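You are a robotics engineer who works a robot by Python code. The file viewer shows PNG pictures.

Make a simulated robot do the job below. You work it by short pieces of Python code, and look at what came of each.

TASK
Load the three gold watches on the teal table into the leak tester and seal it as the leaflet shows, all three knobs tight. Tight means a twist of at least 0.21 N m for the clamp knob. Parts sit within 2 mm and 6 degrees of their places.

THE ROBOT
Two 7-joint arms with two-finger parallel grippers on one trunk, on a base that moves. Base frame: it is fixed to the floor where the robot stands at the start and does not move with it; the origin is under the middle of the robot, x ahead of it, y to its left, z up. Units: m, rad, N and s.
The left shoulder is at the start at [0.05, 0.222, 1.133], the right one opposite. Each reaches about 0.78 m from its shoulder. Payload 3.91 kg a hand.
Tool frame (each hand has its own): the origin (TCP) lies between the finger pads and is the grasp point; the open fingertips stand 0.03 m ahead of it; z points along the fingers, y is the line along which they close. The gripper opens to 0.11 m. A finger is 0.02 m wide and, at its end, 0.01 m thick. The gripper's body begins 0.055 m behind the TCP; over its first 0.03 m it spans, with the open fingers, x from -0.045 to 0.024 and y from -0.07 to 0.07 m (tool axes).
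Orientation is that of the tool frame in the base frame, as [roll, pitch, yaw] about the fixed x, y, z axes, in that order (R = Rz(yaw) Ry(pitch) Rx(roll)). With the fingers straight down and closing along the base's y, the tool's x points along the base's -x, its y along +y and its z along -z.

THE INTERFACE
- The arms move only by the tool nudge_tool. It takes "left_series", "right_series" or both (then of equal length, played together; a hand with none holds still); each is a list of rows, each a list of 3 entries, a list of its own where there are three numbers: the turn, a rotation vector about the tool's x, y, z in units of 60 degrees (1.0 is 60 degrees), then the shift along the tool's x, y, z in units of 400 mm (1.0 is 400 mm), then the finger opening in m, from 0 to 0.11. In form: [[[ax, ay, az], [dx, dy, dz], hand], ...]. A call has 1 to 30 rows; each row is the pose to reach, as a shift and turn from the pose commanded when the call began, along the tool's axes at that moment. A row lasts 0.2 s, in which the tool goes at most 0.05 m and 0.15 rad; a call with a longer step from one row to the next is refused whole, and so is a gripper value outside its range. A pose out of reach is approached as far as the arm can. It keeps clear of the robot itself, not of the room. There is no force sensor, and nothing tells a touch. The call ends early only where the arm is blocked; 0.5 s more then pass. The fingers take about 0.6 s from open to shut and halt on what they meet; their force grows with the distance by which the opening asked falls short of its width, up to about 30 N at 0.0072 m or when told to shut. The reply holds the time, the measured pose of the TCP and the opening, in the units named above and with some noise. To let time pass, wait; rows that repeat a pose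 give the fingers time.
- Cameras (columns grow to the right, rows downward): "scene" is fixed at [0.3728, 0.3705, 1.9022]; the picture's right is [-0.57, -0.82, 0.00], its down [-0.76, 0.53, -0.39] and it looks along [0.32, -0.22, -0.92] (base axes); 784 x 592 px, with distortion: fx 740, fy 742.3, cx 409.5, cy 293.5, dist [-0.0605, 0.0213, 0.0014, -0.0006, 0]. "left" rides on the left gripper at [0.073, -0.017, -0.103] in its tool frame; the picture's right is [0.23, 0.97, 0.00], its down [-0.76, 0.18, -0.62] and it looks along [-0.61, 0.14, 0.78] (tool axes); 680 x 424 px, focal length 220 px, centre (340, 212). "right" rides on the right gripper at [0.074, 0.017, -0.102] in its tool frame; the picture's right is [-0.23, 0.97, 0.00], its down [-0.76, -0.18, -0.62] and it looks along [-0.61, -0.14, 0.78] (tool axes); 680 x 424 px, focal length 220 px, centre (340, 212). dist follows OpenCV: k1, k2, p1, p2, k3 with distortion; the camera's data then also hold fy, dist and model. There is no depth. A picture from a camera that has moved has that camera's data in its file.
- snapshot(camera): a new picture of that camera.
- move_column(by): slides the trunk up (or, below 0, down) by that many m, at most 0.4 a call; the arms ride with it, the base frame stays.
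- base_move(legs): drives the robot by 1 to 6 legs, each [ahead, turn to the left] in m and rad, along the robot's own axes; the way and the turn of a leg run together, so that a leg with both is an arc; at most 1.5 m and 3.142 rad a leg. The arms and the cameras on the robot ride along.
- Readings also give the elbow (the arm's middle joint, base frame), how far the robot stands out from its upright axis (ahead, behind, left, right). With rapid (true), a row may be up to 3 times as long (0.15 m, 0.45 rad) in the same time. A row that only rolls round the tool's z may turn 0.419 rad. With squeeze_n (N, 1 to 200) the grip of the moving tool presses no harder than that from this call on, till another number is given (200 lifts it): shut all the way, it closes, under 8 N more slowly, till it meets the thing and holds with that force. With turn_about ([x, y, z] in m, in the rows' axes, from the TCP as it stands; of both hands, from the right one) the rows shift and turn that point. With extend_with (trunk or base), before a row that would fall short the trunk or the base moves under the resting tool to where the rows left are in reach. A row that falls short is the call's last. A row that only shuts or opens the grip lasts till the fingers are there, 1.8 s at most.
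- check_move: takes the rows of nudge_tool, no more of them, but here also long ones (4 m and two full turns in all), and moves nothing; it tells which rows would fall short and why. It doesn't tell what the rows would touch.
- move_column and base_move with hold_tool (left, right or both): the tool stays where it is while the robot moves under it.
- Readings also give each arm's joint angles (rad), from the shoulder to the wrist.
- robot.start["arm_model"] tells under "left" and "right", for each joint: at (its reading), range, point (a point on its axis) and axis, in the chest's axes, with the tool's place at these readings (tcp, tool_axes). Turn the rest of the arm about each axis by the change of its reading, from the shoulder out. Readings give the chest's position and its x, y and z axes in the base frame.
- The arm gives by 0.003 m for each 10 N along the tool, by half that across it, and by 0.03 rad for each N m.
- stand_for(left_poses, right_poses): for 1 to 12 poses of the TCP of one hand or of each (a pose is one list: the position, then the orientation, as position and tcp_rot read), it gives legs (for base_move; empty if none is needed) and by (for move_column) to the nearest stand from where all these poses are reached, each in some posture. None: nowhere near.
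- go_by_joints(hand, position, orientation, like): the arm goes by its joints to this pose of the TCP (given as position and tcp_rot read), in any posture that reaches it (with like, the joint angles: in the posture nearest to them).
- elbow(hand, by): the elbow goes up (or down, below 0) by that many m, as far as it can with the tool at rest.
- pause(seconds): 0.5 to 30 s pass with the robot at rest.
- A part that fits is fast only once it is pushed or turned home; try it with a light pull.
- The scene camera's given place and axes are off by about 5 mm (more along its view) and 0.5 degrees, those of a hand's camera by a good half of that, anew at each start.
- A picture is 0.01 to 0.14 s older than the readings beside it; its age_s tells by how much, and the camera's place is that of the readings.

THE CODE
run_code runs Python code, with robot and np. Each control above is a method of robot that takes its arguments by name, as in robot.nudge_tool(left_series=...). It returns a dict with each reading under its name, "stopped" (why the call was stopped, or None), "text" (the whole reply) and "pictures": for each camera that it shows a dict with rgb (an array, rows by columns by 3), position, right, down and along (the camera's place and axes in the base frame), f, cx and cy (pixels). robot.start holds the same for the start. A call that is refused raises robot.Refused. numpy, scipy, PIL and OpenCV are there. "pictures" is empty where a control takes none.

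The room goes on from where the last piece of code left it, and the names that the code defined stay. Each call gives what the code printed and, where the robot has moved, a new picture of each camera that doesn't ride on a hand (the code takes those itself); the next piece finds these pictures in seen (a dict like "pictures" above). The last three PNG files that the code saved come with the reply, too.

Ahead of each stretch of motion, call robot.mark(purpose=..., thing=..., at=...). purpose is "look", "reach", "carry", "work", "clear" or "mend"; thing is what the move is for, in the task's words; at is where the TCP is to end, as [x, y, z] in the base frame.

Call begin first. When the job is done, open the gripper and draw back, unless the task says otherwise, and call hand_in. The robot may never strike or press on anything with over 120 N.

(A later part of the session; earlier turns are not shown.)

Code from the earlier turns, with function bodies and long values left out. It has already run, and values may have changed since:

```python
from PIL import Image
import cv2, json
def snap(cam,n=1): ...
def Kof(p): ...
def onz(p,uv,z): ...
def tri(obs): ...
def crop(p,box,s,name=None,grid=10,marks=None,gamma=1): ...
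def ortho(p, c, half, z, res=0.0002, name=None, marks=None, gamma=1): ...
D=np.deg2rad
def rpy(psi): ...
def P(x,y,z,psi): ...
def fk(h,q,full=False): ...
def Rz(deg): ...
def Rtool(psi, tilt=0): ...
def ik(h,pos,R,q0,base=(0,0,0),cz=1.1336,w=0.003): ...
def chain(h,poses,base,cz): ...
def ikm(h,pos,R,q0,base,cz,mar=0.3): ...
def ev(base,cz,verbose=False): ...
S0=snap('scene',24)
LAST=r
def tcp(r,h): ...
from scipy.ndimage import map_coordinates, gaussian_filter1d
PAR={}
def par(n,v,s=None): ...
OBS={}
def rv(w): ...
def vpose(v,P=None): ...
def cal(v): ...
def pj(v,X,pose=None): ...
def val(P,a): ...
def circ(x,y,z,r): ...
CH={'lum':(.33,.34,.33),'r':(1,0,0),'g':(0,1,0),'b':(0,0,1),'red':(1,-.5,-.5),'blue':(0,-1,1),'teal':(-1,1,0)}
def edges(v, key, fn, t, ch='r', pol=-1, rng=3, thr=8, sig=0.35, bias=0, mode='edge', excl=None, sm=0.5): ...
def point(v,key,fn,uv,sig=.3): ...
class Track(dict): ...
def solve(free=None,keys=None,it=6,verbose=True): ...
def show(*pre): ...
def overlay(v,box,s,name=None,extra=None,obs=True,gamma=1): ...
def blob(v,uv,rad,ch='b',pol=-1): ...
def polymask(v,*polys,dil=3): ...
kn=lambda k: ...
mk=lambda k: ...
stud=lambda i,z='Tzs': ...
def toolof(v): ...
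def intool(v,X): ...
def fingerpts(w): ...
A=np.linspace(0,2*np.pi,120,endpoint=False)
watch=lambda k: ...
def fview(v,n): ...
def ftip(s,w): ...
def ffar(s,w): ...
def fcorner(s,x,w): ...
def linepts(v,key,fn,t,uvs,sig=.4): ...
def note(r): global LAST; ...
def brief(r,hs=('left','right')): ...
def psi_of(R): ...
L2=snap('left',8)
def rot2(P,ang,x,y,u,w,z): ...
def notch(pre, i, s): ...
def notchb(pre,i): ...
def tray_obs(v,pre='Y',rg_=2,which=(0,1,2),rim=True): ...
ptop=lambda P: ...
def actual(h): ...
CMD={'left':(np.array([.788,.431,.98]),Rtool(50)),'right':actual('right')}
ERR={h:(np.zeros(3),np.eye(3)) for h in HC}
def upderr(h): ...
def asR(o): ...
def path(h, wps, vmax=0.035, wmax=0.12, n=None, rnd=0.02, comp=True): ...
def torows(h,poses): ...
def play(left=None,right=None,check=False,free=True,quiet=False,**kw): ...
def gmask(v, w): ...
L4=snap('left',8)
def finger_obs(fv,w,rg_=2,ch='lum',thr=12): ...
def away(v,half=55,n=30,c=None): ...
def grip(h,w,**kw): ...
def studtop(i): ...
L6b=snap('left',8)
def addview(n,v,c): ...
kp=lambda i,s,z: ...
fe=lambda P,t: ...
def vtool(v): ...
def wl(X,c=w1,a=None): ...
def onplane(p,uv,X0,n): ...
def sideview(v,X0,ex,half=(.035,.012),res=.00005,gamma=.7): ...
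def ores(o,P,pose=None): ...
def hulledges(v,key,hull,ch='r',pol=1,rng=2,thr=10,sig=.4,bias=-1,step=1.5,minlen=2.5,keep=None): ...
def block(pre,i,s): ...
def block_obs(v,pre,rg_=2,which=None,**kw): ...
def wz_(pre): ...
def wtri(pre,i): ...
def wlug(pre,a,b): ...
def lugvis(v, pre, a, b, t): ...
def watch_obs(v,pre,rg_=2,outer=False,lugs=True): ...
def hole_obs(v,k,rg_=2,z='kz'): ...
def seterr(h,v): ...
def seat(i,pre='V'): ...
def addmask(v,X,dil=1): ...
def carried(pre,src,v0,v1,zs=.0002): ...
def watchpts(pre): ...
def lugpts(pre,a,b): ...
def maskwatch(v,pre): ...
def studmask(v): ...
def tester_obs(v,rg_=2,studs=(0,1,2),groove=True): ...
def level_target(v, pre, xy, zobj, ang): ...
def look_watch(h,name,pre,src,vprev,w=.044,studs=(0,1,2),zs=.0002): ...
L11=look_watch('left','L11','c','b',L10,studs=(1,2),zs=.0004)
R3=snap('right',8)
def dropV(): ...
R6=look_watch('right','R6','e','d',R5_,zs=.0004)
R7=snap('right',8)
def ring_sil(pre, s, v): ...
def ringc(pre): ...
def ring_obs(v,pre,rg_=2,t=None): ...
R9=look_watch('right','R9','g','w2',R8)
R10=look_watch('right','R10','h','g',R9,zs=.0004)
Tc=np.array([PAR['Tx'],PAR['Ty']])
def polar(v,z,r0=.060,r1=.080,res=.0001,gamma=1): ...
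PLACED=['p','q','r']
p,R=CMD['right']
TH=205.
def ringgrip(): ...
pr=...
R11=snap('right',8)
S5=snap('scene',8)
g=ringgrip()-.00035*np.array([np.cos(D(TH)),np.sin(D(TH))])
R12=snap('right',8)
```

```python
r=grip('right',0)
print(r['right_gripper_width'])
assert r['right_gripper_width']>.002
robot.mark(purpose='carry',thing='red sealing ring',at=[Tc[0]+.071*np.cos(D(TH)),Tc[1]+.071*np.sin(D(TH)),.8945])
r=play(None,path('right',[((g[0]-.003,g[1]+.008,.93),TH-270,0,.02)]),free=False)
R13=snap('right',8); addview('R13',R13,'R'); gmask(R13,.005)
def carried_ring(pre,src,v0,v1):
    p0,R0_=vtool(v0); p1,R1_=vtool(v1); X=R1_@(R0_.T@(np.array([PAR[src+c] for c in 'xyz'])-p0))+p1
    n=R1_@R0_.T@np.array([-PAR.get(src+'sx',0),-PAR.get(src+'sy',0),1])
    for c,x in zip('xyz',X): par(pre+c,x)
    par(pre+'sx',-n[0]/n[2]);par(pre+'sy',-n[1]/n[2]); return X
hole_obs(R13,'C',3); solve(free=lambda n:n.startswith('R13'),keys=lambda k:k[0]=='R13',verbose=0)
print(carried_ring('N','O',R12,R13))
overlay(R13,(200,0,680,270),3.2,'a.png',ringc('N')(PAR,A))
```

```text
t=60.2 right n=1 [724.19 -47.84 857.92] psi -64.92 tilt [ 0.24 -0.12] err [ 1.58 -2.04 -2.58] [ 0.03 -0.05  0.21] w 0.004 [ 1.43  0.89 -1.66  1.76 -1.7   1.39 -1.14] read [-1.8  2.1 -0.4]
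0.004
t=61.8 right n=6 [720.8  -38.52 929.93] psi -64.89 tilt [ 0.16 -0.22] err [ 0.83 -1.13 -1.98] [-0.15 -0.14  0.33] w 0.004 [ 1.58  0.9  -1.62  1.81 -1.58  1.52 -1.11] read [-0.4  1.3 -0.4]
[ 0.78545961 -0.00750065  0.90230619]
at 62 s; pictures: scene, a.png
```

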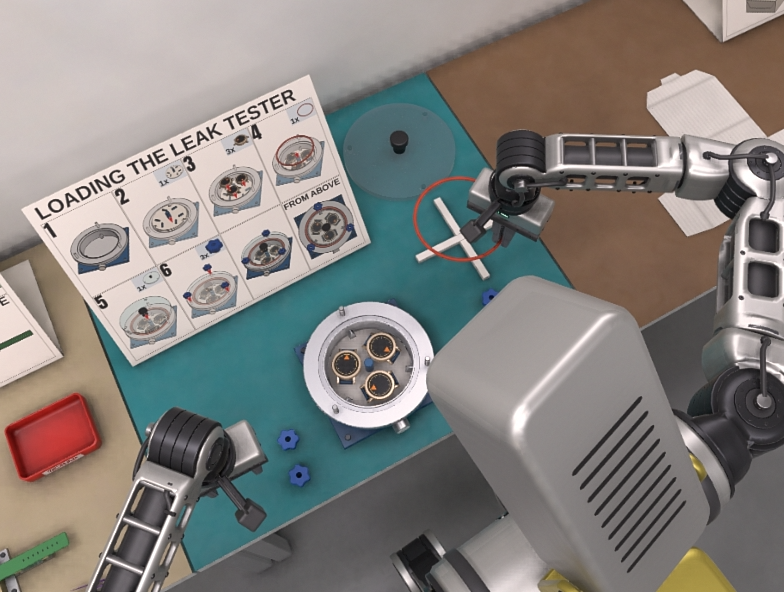

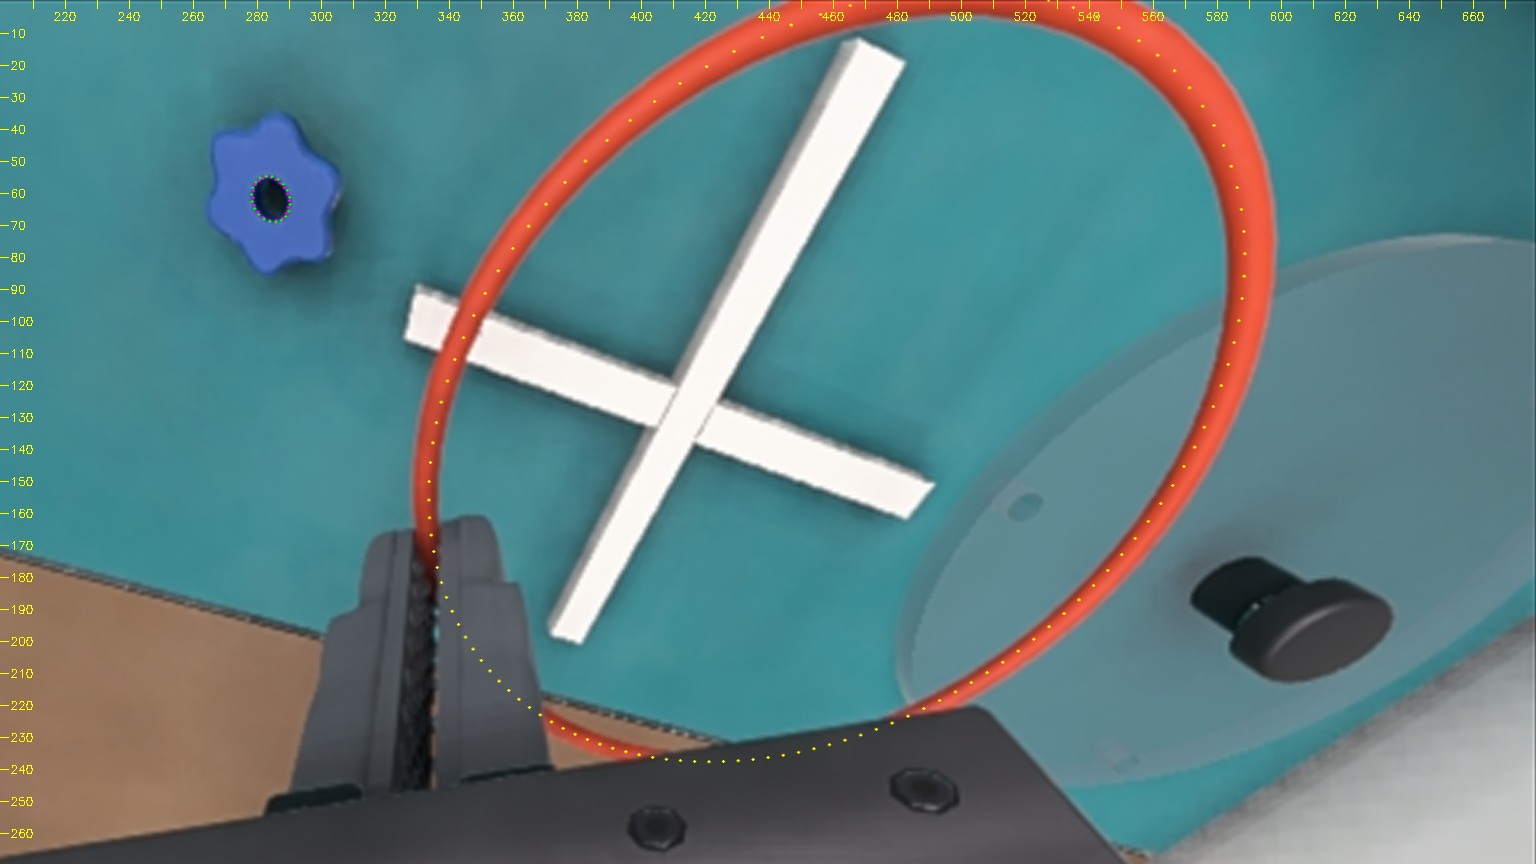

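```python
def fit_ring(v,pre,extra=()):
    for rg_ in (3,1.5):
        ring_obs(v,pre,rg_)
        solve(free=lambda n:n in [pre+c for c in('x','y','z','sx','sy')],keys=lambda k:k[1][:len(pre)+1]==pre+'s',verbose=rg_<2,it=3)
    print('ring',[round(PAR[pre+c]*1000,2) for c in 'xyz'],'slope mm over R',[round(PAR[pre+c]*71,2) for c in('sx','sy')])
fit_ring(R13,'N')
def ring_target(v,pre,c):
    p,R=vtool(v); n=np.array([-PAR[pre+'sx'],-PAR[pre+'sy'],1]); n/=np.linalg.norm(n)
    Q=rv(np.cross(n,[0,0,1])); Xt=R.T@(np.array([PAR[pre+k] for k in 'xyz'])-p); Rn=Q@R
    return np.array(c)-Rn@Xt,Rn
ERR['right']=(np.array([.0005,.0003,-.0018]),np.eye(3))
tg,Rn=ring_target(R13,'N',[Tc[0],Tc[1],.876]); print(tg,np.rad2deg(Rn[:2,2]))
pr=path('right',[((.70,.02,.948),Rn,0),((tg[0]+.002,tg[1]-.005,.948),Rn,0),(tg,Rn,0,.015)],vmax=.03)
r=play(None,pr,free=False)
def look_ring(name,pre,src,vprev,w=.005):
    v=snap('right',8); addview(name,v,'R'); gmask(v,w); m0=v['mask'].copy()
    red=(v['rgbf']@np.array(CH['red']))>25; v['mask']=m0|(cv2.dilate(red.astype(np.uint8),np.ones((7,7),np.uint8))>0)
    for rg_ in (3,1.5):
        tester_obs(v,rg_,groove=False)
        for q in PLACED: watch_obs(v,q,rg_,lugs=False)
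        solve(free=lambda n:n.startswith(name+'_'),keys=lambda k:k[0]==name,verbose=rg_<2,it=3)
    v['mask']=m0; studmask(v)
    if src: carried_ring(pre,src,vprev,v)
    fit_ring(v,pre); return v
# settle the three watches' places from the earlier close views
for v,qs in ((R10,'pq'),(R9,'pq'),(R6,'p'),(S5,'pqr')):
    if v['cam']!='S': gmask(v,.044)
    for q in qs: watch_obs(v,q,2 if v['cam']!='S' else 1.5,lugs=False)
for k in [k for k in OBS if k[0]=='S3']: OBS.pop(k)
solve(free=lambda n:n[0] in 'pqr',keys=lambda k:k[1][0] in 'pqr' and k[1]!='ptop' and k[1]!='ring',verbose=0); show('p','q','r')
R14=look_ring('R14','M','N',R13); seterr('right',R14); print(Tc)
overlay(R14,(200,0,680,270),3.2,'a.png')
```

```text
ring [np.float64(784.8), np.float64(-7.77), np.float64(903.15)] slope mm over R [np.float64(0.77), np.float64(0.67)]
[0.62058574 0.20263363 0.90386585] [-0.46369687 -0.72264805]
t=65.0 right n=14 [621.19 202.78 905.03] psi -64.97 tilt [-0.68 -0.55] err [ 1.11  0.45 -0.63] [ 0.17  0.22 -0.08] w 0.004 [ 1.52  0.24 -1.66  1.88 -1.64  1.5  -0.38] read [-0.3 -1.3 -1.5]
px=650.38(0.03) py=236.37(0.03) pz=850.55(0.08) pang=83.16°(0.30) qx=704.98(0.04) qy=259.75(0.03) qz=851.16(0.15) qang=-35.86°(0.37) rx=698.45(0.20) ry=201.10(0.16) rz=851.05(0.50) rang=204.19°(1.67)
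R14/st0:0.28
R14/Ms-1:0.30 R14/Ms1:0.38
ring [np.float64(684.72), np.float64(232.85), np.float64(876.16)] slope mm over R [np.float64(-0.22), np.float64(-0.09)]
vis [621.03 203.02 904.2 ] psi -65.04 tilt [-0.6  -0.58] err [ 0.94  0.69 -1.47] [ 0.14  0.13 -0.16]
[0.6842153  0.23244762]
at 65 s; pictures: scene, a.png
```

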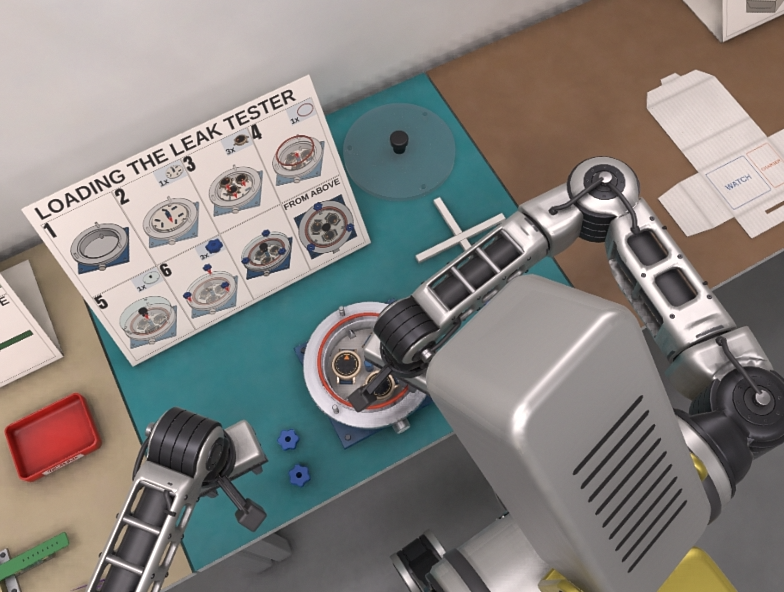

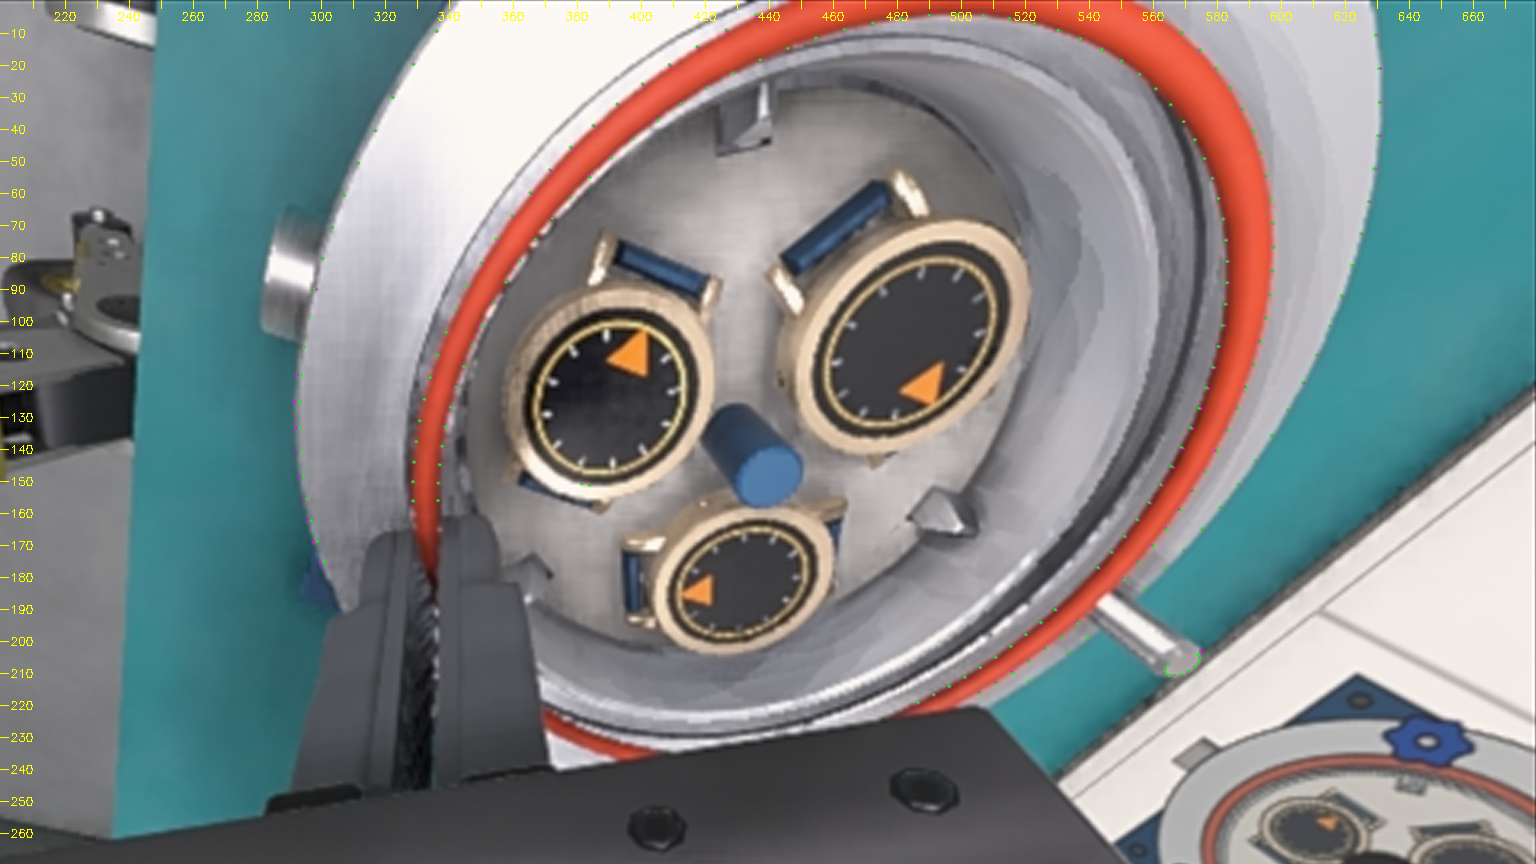

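```python
p14,R14_=vtool(R14)
tg=p14+np.array([Tc[0]-PAR['Mx'],Tc[1]-PAR['My'],0]); tg[2]=PAR['Tz']+.0303+.0003
r=play(None,path('right',[(tg,R14_,0,.004)]),free=False)
R15=look_ring('R15','U','M',R14); seterr('right',R15); print(Tc,PAR['Tz'])
overlay(R15,(200,0,680,270),3.2,'a.png')
```

```text
t=66.0 right n=4 [620.15 201.43 897.25] psi -64.96 tilt [-0.6  -0.47] err [ 0.56 -0.51  1.09] [ 0.25  0.14 -0.08] w 0.004 [ 1.51  0.24 -1.67  1.88 -1.66  1.49 -0.38] read [-0.3  1.8 -1.3]
R15/st0:0.27
R15/Us-1:0.30 R15/Us1:0.29
ring [np.float64(683.86), np.float64(232.26), np.float64(868.9)] slope mm over R [np.float64(-0.29), np.float64(0.21)]
vis [620.15 202.42 896.61] psi -65.00 tilt [-0.47 -0.47] err [0.57 0.49 0.45] [ 0.25  0.   -0.11]
[0.6842153  0.23244762] 0.8640867877562808
at 66 s; pictures: scene, a.png
```

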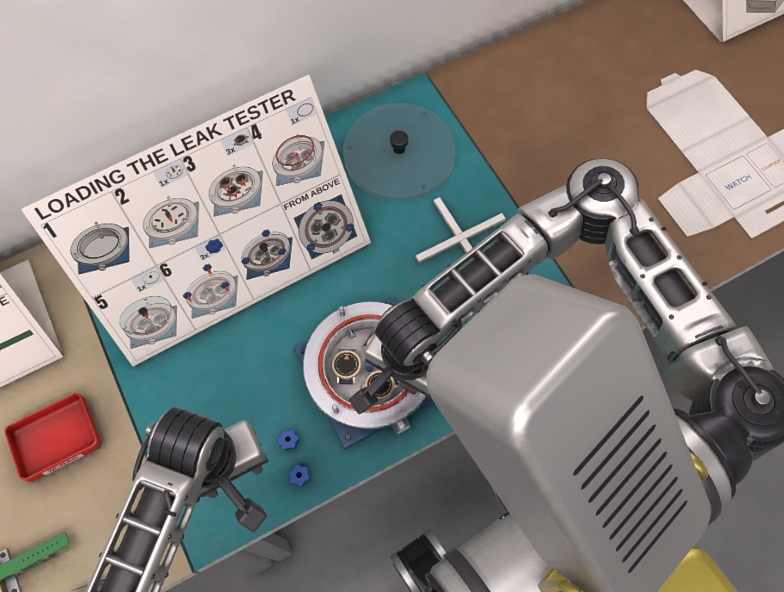

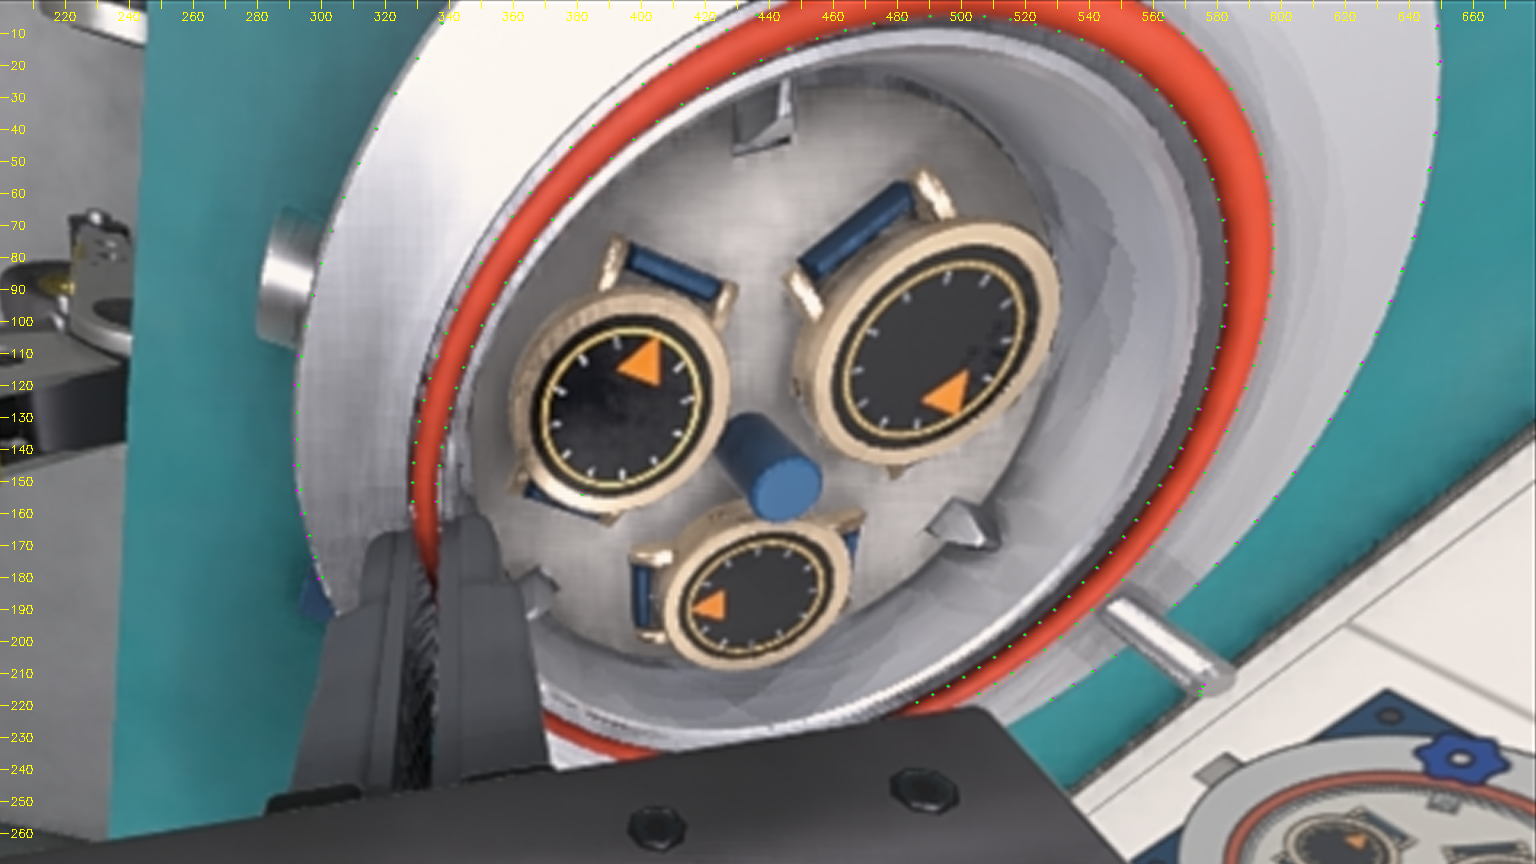

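```python
p,R=CMD['right']; Q=rv(D(1.9)*np.array([-np.sin(D(25)),np.cos(D(25)),0]))
piv=p+R@np.array([0,0,.029]); p2=piv+Q@(p-piv)+np.array([.0003,.0001,0])
r=play(None,[(p2,Q@R,0),(p2,Q@R,0)],free=False)
robot.mark(purpose='clear',thing='red sealing ring',at=list(p2+[0,0,.04]))
r=play(None,[(p2+[0,0,.0012],Q@R,.008),(p2+[0,0,.003],Q@R,.014),(p2+[0,0,.006],Q@R,.016)],free=False)
par('Gx',Tc[0]);par('Gy',Tc[1]);par('Gz',.8635);par('Gsx',0);par('Gsy',0)
R16=look_ring('R16','G',None,None,.016); seterr('right',R16); print(Tc,PAR['Tz'])
overlay(R16,(200,0,680,270),3.2,'a.png')
```

```text
t=66.5 right n=2 [620.64 202.3  897.39] psi -64.98 tilt [-2.06 -1.22] err [-0.11 -0.14  1.27] [ 0.31 -0.13 -0.11] w 0.004 [ 1.5   0.23 -1.67  1.85 -1.63  1.5  -0.4 ] read [-0.1 -0.3 -1.5]
t=67.8 right n=3 [620.5  201.91 901.47] psi -64.88 tilt [-2.38 -1.62] err [-0.25 -0.53 -0.66] [-0.1  0.2 -0. ] w 0.0162 [ 1.51  0.23 -1.66  1.84 -1.61  1.51 -0.4 ] read [ 0.7  0.5 -1.9]
R16/st0:0.31
R16/Gs-1:0.60 R16/Gs1:0.49
ring [np.float64(683.65), np.float64(231.99), np.float64(864.49)] slope mm over R [np.float64(0.31), np.float64(-0.06)]
vis [620.88 202.72 900.  ] psi -64.92 tilt [-2.32 -1.58] err [ 0.13  0.28 -2.13] [-0.05  0.13 -0.04]
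[0.6842153  0.23244762] 0.8640867877562808
at 68 s; pictures: scene, a.png
```

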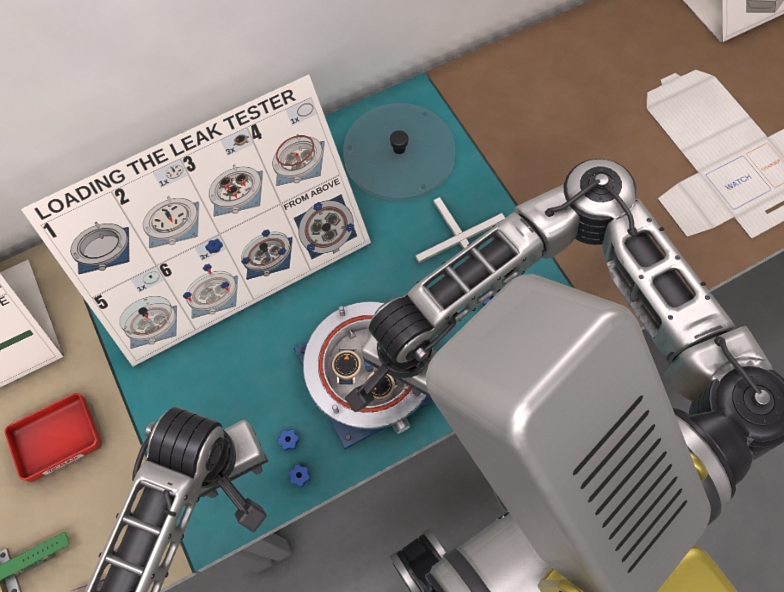

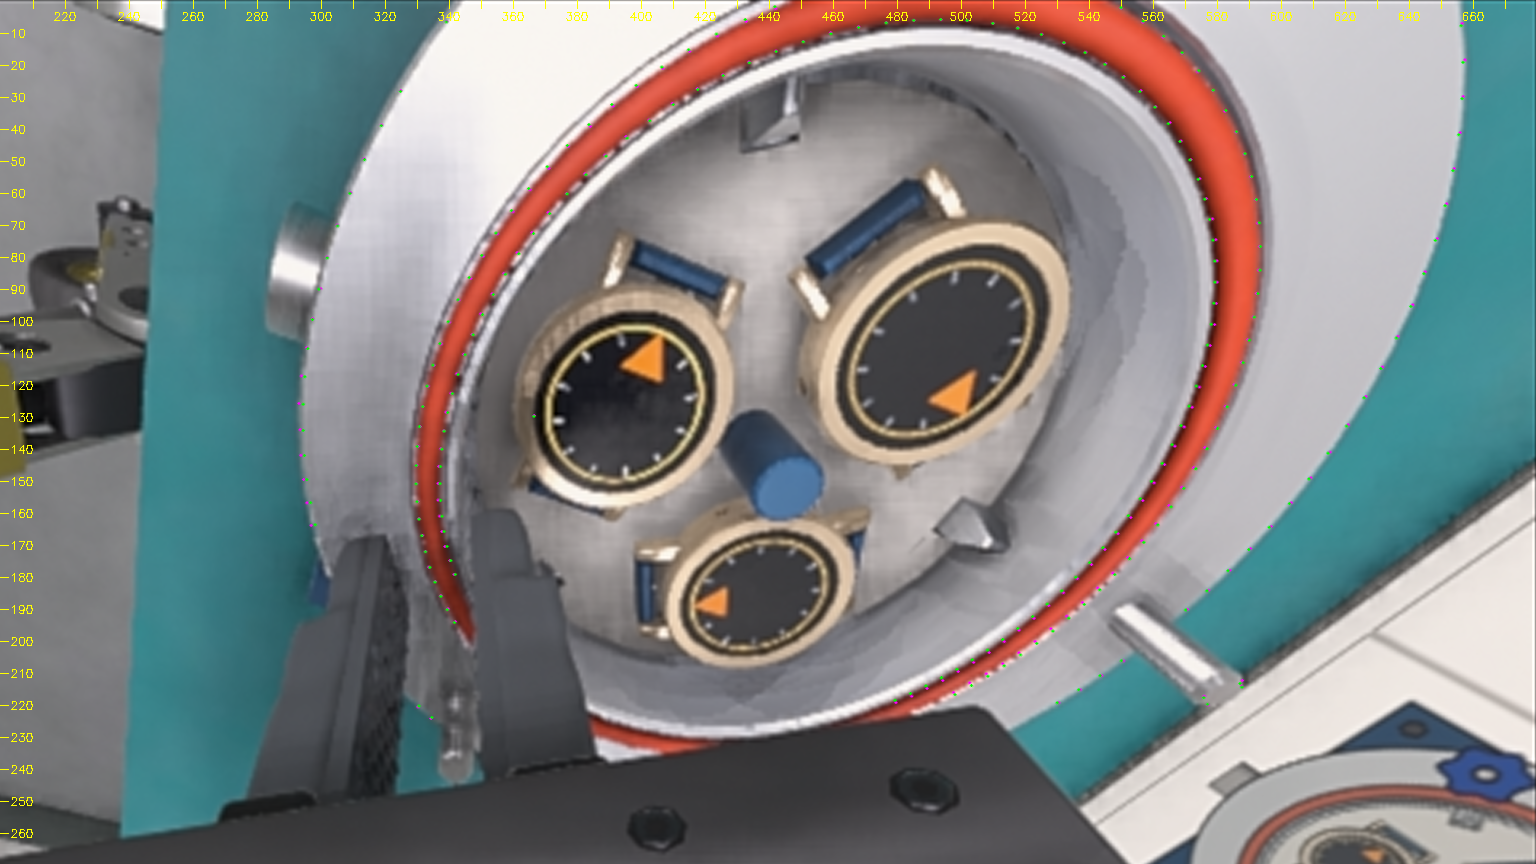

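```python
OBS.pop(('R16','Gs-1')); solve(free=lambda n:n[0]=='G',keys=lambda k:k[1][0]=='G',verbose=2); show('Gx','Gy','Gz'); print(PAR['Gsx']*71,PAR['Gsy']*71)
def ecrop(v,box,s,lo,hi,name=None,marks=None):
    q=dict(v); q['rgbf']=np.clip((v['rgbf']-lo)/(hi-lo)*255,0,255); return crop(q,box,s,name,marks=marks)
ecrop(R13,(470,60,680,260),6.5,20,170,'a.png'); ecrop(R12,(520,150,680,270),8,40,160,'b.png'); ecrop(S0,(335,95,465,205),10,30,160,'c.png')
```

```text
R16/Gs1:0.07
Gx=683.79(0.09) Gy=231.80(0.10) Gz=864.18(0.25)
-0.12922118561109838 0.5802263292477021
at 68 s; pictures: a.png, b.png, c.png
```

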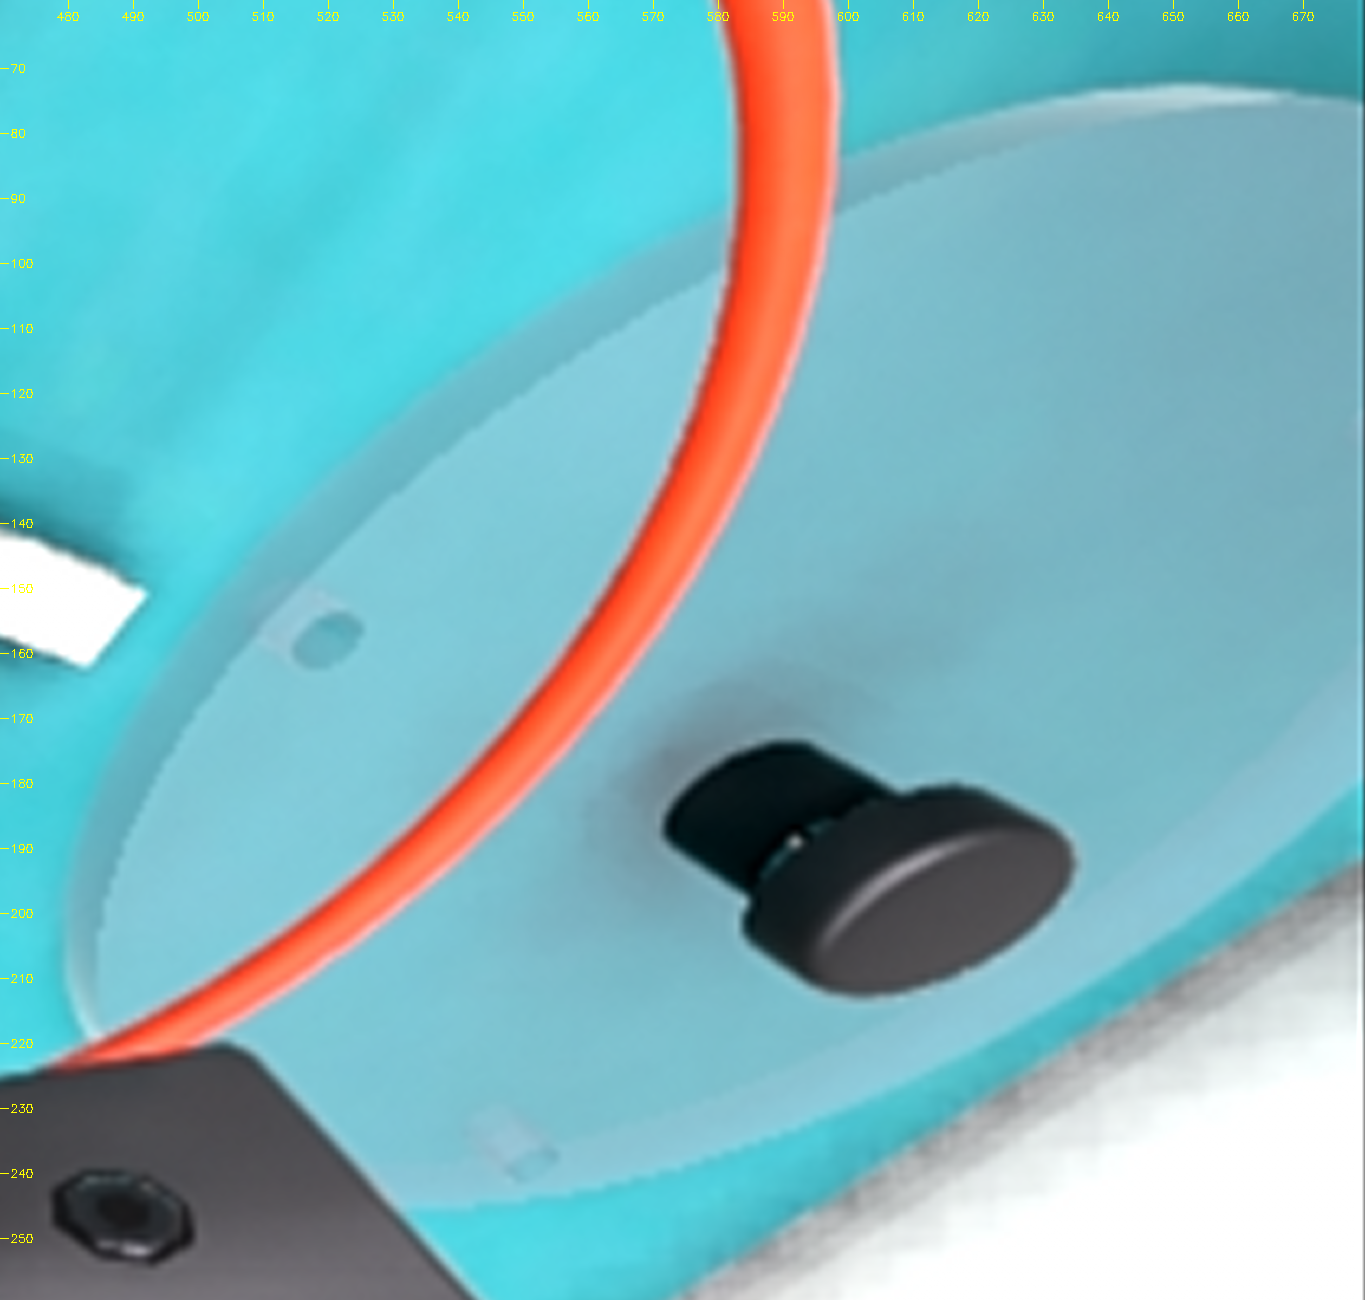

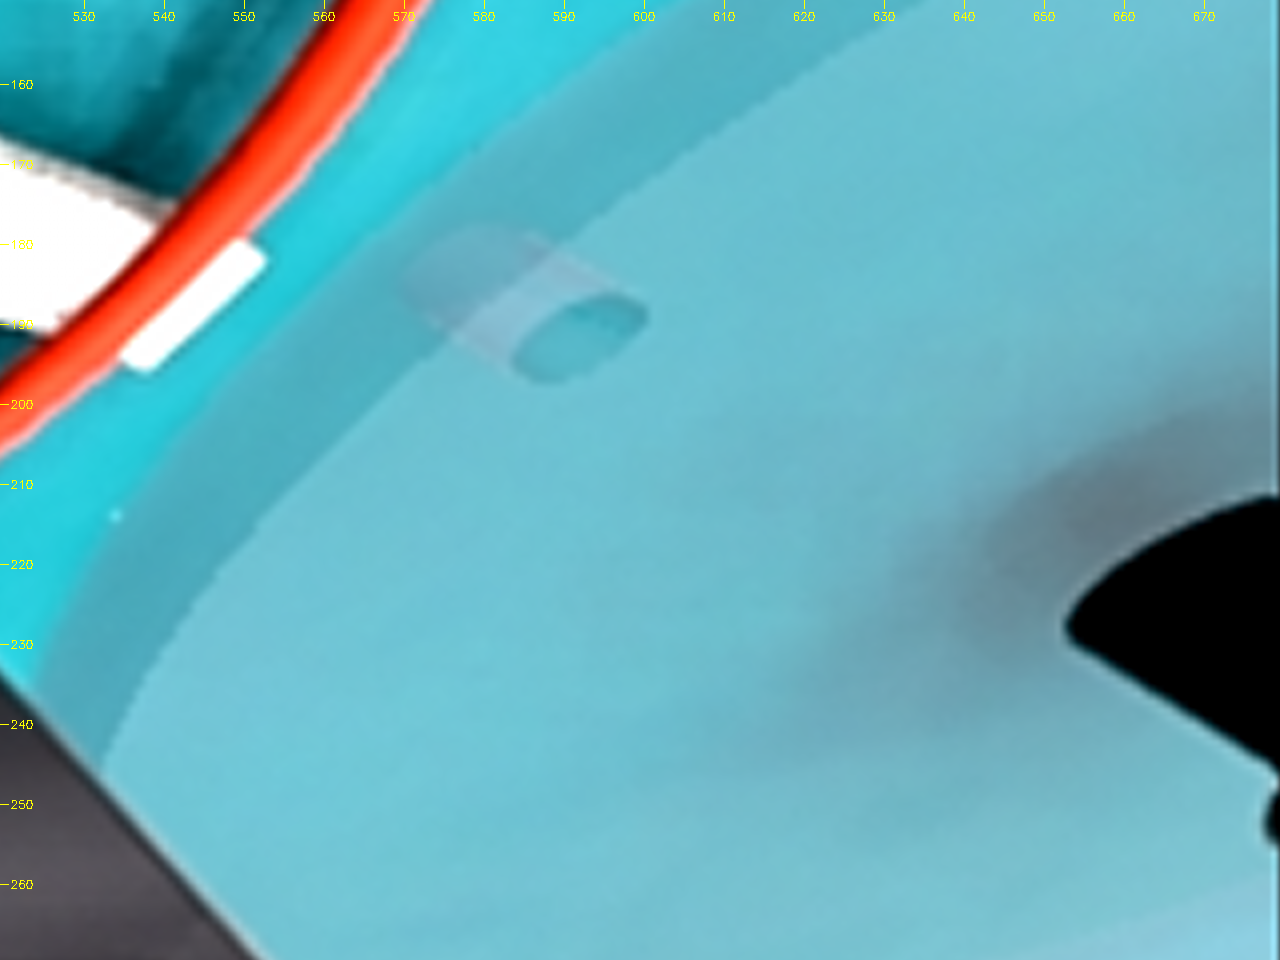

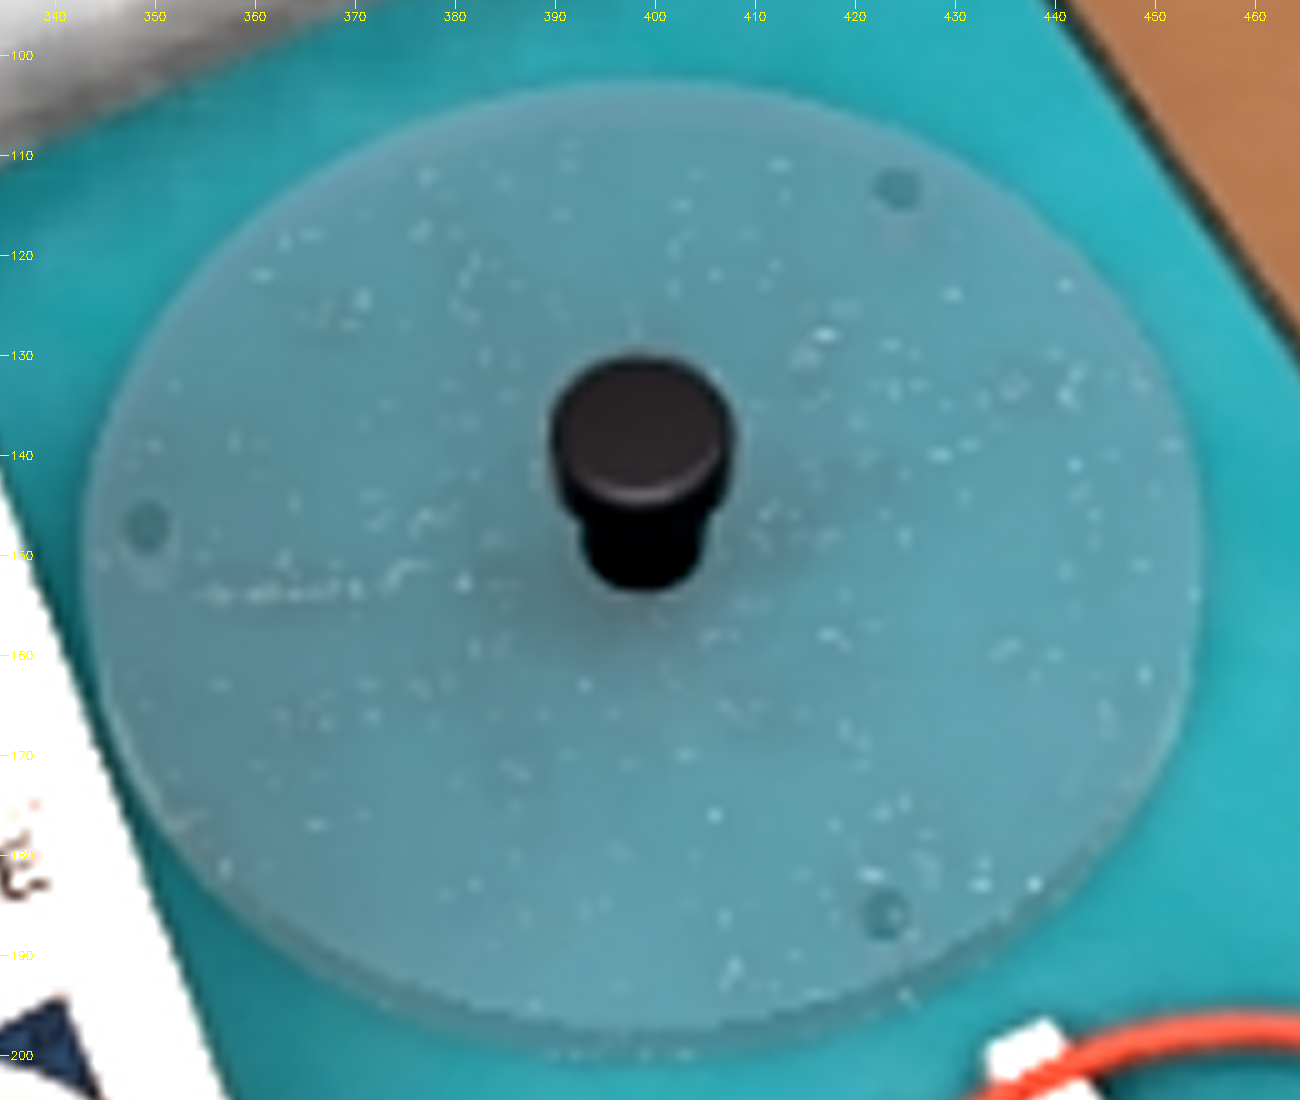

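```python
par('Dx',.985);par('Dy',-.028);par('Dz',.831);par('Dang',D(173.7));par('DR',.0975);par('Dth',.012,.002);par('Dhr',.0045);par('Dcr',.015);par('Dc0',.018);par('Dc1',.029);par('Dsr',.0105)
def lidpt(pre,P,u,w,h):
    X=rot2(P,pre+'ang',pre+'x',pre+'y',u,w,P[pre+'z']+h); sx,sy=P.get(pre+'sx',0),P.get(pre+'sy',0)
    X[:,2]+=sx*(X[:,0]-P[pre+'x'])+sy*(X[:,1]-P[pre+'y']); X[:,0]-=sx*h; X[:,1]-=sy*h; return X
def lidcirc(pre,r,h,i=None):
    def f(P,t):
        c=(0,0) if i is None else (P['TRs']*np.cos(i*2*np.pi/3),P['TRs']*np.sin(i*2*np.pi/3))
        return lidpt(pre,P,c[0]+val(P,r)*np.cos(t),c[1]+val(P,r)*np.sin(t),val(P,h))
    return f
holec=lambda pre,i:(lambda P:lidcirc(pre,0,0,i)(P,np.zeros(1))[0])
A32=A[::4]
cap=lambda pre:(lambda P:np.vstack([lidcirc(pre,'Dcr','Dc0')(P,A[::2]),lidcirc(pre,'Dcr',lambda P:P['Dc1']-.001)(P,A[::2]),lidcirc(pre,lambda P:P['Dcr']-.001,'Dc1')(P,A[::2])]))
stem=lambda pre:(lambda P:np.vstack([lidcirc(pre,'Dsr',0)(P,A[::2]),lidcirc(pre,'Dsr','Dc0')(P,A[::2])]))
for v,i,uv in ((S0,2,(349.2,147.2)),(S0,1,(424.3,113.5)),(S0,0,(423,185.9)),(R13,0,(519.9,158.1)),(R13,1,(551.3,238.1)),(R12,0,(592,191.8))): point(v,'Dh%d'%i,holec('D',i),uv,.4)
point(S0,'Dtop',lambda P:np.array([P['Dx'],P['Dy'],P['Dz']+P['Dc1']]),(398.7,137.7),.5); point(R13,'Dtop',lambda P:np.array([P['Dx'],P['Dy'],P['Dz']+P['Dc1']]),(614.3,200.7),.8)
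solve(free=lambda n:n[0]=='D',keys=lambda k:k[1][0]=='D',verbose=2); show('D')
def inhull(v,X,pad=1):
    H=cv2.convexHull(pj(v,X).astype(np.float32)); return lambda m,n=None: np.array([cv2.pointPolygonTest(H,(float(x),float(y)),True)>-pad for x,y in m])
def silh(v,key,hull,ch,pol,rng,thr,keep=None,sig=.4,bias=0):
    uv=pj(v,hull(PAR)); H=uv[cv2.convexHull(uv.astype(np.float32),returnPoints=False).ravel()]; c=H.mean(0)
    Hc=np.vstack([H,H[:1]]); L=np.r_[0,np.cumsum(np.linalg.norm(np.diff(Hc,axis=0),axis=1))]; s=np.arange(0,L[-1],2.)
    f=lambda s:np.c_[np.interp(s%L[-1],L,Hc[:,0]),np.interp(s%L[-1],L,Hc[:,1])]
    uv=f(s); t=f(s+.7)-f(s-.7); t/=np.linalg.norm(t,axis=1,keepdims=True); n=np.c_[-t[:,1],t[:,0]]; n*=np.sign(((uv-c)*n).sum(1))[:,None]
    im=v['rgbf']@np.array(CH[ch],float); s=np.arange(-rng-2,rng+2.01,.1)
    pts=uv[:,None,:]+n[:,None,:]*s[None,:,None]; prof=map_coordinates(im,[pts[...,1],pts[...,0]],order=1,mode='nearest')
    g=pol*gaussian_filter1d(prof,5,axis=1,order=1)[:,20:-20]*10; ss=s[20:-20]; k=g.argmax(1); ok=(g.max(1)>thr)&(k>0)&(k<len(ss)-1)
    m=uv+n*ss[k][:,None]; Hh,W=im.shape; ok&=(m[:,0]>2)&(m[:,0]<W-3)&(m[:,1]>2)&(m[:,1]<Hh-3)
    if 'mask' in v: ok&=~v['mask'][np.clip(m[:,1].round().astype(int),0,Hh-1),np.clip(m[:,0].round().astype(int),0,W-1)]
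    if keep is not None: ok&=keep(m,n)
    if ok.sum(): OBS[(v['name'],key)]=dict(v=v,hull=hull,fn=lambda P,t:hull(P),t=None,uv=m[ok],n=n[ok],sig=sig,bias=bias)
    else: OBS.pop((v['name'],key),None)
    return int(ok.sum())
def knob_obs(v,pre,rg_):
    a=inhull(v,stem(pre)(PAR),1.5); b=inhull(v,cap(pre)(PAR),1.5)
    return silh(v,pre+'cap',cap(pre),'g',1,rg_,10,keep=lambda m,n:~a(m),bias=-1),silh(v,pre+'stem',stem(pre),'g',1,rg_,10,keep=lambda m,n:~b(m),bias=-1)
plate=lambda pre:(lambda P:np.vstack([lidcirc(pre,'DR',0)(P,A),lidcirc(pre,'DR',lambda P:-P['Dth'])(P,A)]))
CH['glass']=(1,-.5,-.2)
addmask(R13,ringc('N')(PAR,A)[:1]); R13['mask']|=cv2.dilate(((R13['rgbf']@np.array(CH['red']))>10).astype(np.uint8),np.ones((9,9),np.uint8))>0
for rg_ in (3,2,1.5):
    for v in (S0,R13,R12,R11):
        knob_obs(v,'D',rg_); silh(v,'Dpl',plate('D'),'glass',-1,rg_,1.5)
    for v in (R11,R12,R13): edges(v,'Dhe0',lidcirc('D','Dhr',0,0),A[::6],'r',1,min(rg_,2),1.5)
    solve(free=lambda n:n[0]=='D',keys=lambda k:k[1][0]=='D',verbose=rg_<2)
show('D')
overlay(R13,(470,60,680,260),6.5,'a.png')
```

```text
S0/Dh2:0.24 S0/Dh1:0.29 S0/Dh0:0.36 R13/Dh0:0.35 R13/Dh1:0.79 R12/Dh0:0.33 S0/Dtop:0.22 R13/Dtop:0.15
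Dx=985.13(0.67) Dy=-27.87(0.29) Dz=830.65(0.59) Dang=173.53°(0.14) DR=97.50(0.00) Dth=12.00(0.00) Dhr=4.50(0.00) Dcr=15.00(0.00) Dc0=18.00(0.00) Dc1=32.36(0.65) Dsr=10.50(0.00)
S0/Dh2:0.43 S0/Dh0:0.43 R13/Dh1:0.86 R12/Dh0:0.36 R13/Dtop:0.54 R13/Dstem:0.29 R13/Dpl:0.40 R11/Dhe0:0.30 R12/Dhe0:0.31
Dx=984.57(0.14) Dy=-27.50(0.05) Dz=831.08(0.10) Dang=173.74°(0.04) DR=97.12(0.10) Dth=12.11(0.11) Dhr=4.58(0.04) Dcr=15.68(0.07) Dc0=21.78(0.19) Dc1=32.90(0.11) Dsr=10.90(0.04)
at 68 s; pictures: a.png
```

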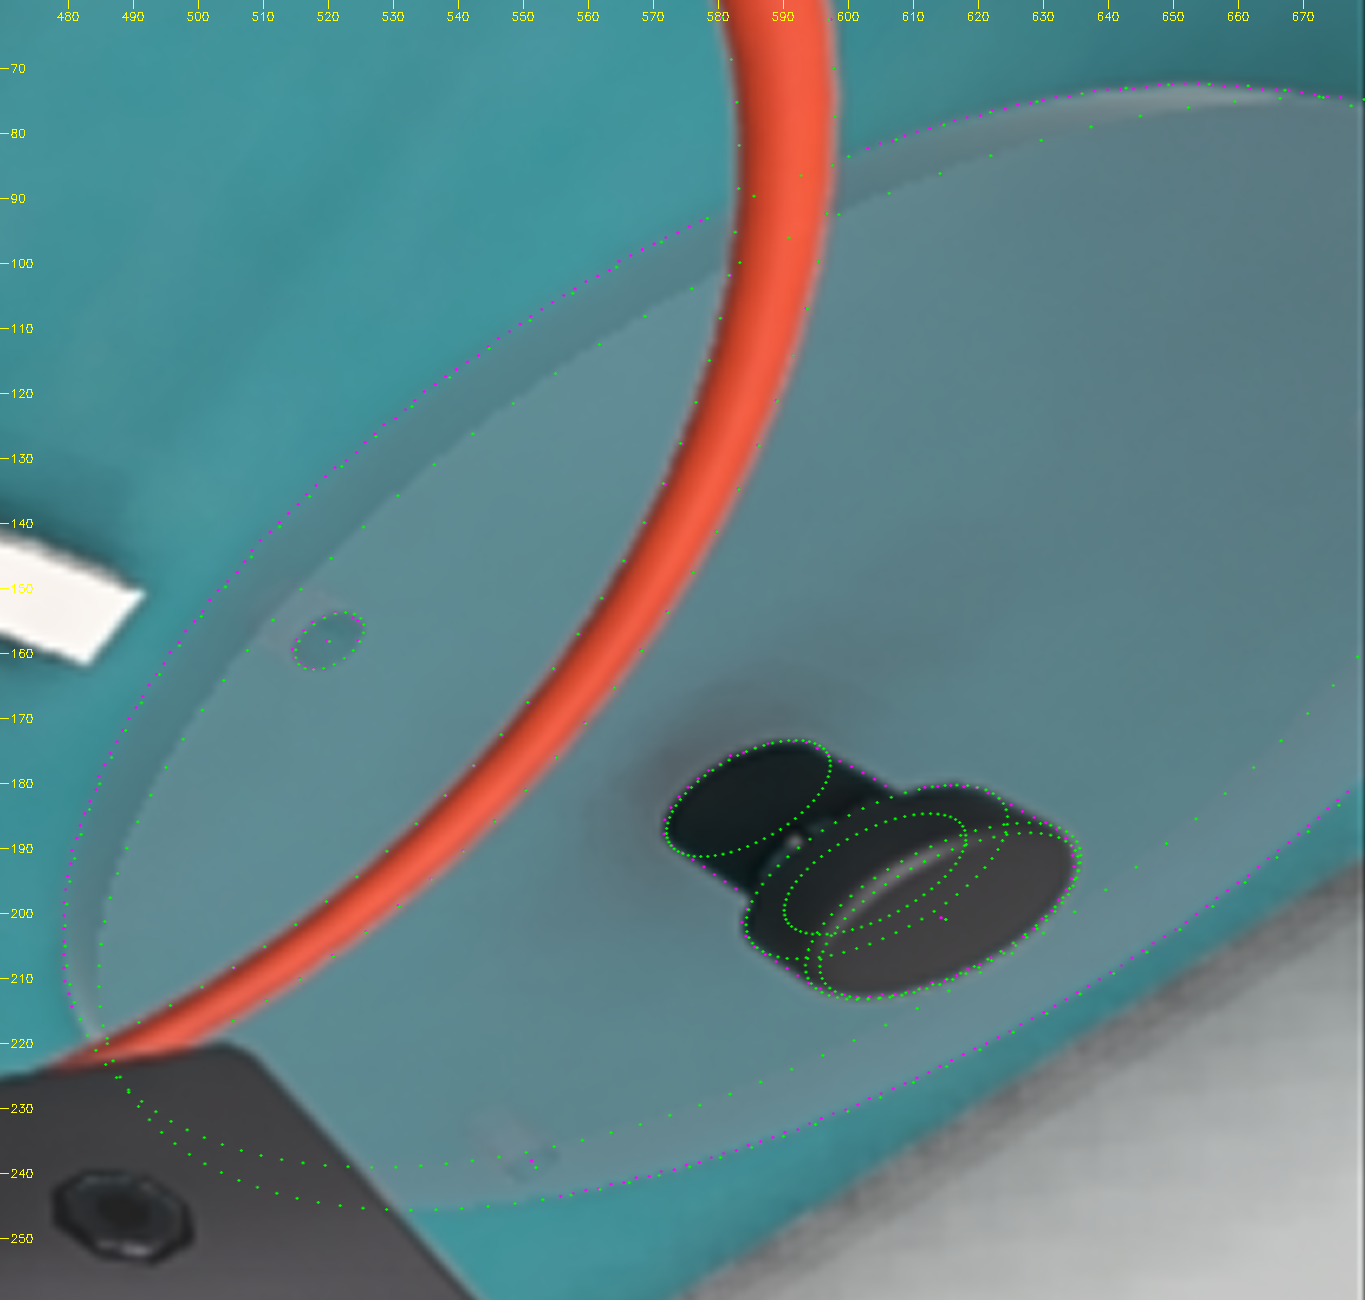

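```python
Image.fromarray(np.vstack([crop(v,(0,0,400,320),2.4,grid=20,gamma=.8) for v in (R7,R14)])).save('a.png')
Image.fromarray(np.vstack([crop(v,(380,0,680,330),2.4,grid=20,gamma=.8) for v in (L2,L4)])).save('b.png')
crop(S5,(370,380,784,592),3.6,'c.png',grid=20,gamma=.7)
for base in [(.385,.194,-.6),(.37,.194,-.6),(.35,.2,8),(.345,.2,12)]:
    for cz in (1.1335,1.08):
        print(base,cz)
        for h,nm,p_,psi in (('right','lid',(.9846,-.0275,.872),-66),('right','lidup',(.9846,-.0275,.93),-66),('right','lidT',(.684,.232,.92),-6),('right','kC',(.671,.012,.857),-60),('right','sr',(.633,.162,.915),-60),('left','kA',(.61,.404,.857),0),('left','sl',(.649,.311,.915),0),('left','far',(.77,.223,.915),0)):
            q0=np.array(LAST[h+'_joint angles']); q,e,m,j=ikm(h,p_,Rtool(psi),q0,base,cz); print('  %s(%.0f,%.2f,j%d)'%(nm,e*1000,m,j),end='')
        print()
```

```text
(0.385, 0.194, -0.6) 1.1335
  lid(0,0.57,j6)  lidup(0,0.47,j6)  lidT(0,0.50,j6)  kC(0,0.14,j4)  sr(0,0.22,j4)  kA(0,-0.09,j4)  sl(0,0.07,j4)  far(0,0.44,j6)
(0.385, 0.194, -0.6) 1.08
  lid(0,0.48,j6)  lidup(0,0.37,j6)  lidT(0,0.39,j6)  kC(0,0.09,j4)  sr(0,0.22,j4)  kA(0,-0.16,j4)  sl(0,0.07,j4)  far(0,0.38,j6)
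(0.37, 0.194, -0.6) 1.1335
  lid(0,0.56,j4)  lidup(0,0.47,j6)  lidT(0,0.50,j6)  kC(0,0.19,j4)  sr(0,0.26,j4)  kA(0,-0.04,j4)  sl(0,0.12,j4)  far(0,0.44,j6)
(0.37, 0.194, -0.6) 1.08
  lid(0,0.48,j6)  lidup(0,0.37,j6)  lidT(0,0.39,j6)  kC(0,0.15,j4)  sr(0,0.26,j4)  kA(0,-0.10,j4)  sl(0,0.12,j4)  far(0,0.38,j6)
(0.35, 0.2, 8) 1.1335
  lid(0,0.58,j6)  lidup(0,0.47,j6)  lidT(0,0.50,j6)  kC(0,0.14,j4)  sr(0,0.19,j4)  kA(0,0.14,j4)  sl(0,0.33,j4)  far(0,0.45,j6)
(0.35, 0.2, 8) 1.08
  lid(0,0.48,j6)  lidup(0,0.37,j6)  lidT(0,0.39,j6)  kC(0,0.09,j4)  sr(0,0.19,j4)  kA(0,0.10,j4)  sl(0,0.33,j4)  far(0,0.38,j6)
(0.345, 0.2, 12) 1.1335
  lid(0,0.59,j6)  lidup(0,0.47,j6)  lidT(0,0.48,j4)  kC(0,0.11,j4)  sr(0,0.15,j4)  kA(0,0.22,j4)  sl(0,0.41,j4)  far(0,0.44,j2)
(0.345, 0.2, 12) 1.08
  lid(0,0.48,j6)  lidup(0,0.37,j6)  lidT(0,0.39,j6)  kC(0,0.06,j4)  sr(0,0.14,j4)  kA(0,0.17,j4)  sl(0,0.39,j6)  far(0,0.39,j6)
at 68 s; pictures: a.png, b.png, c.png
```

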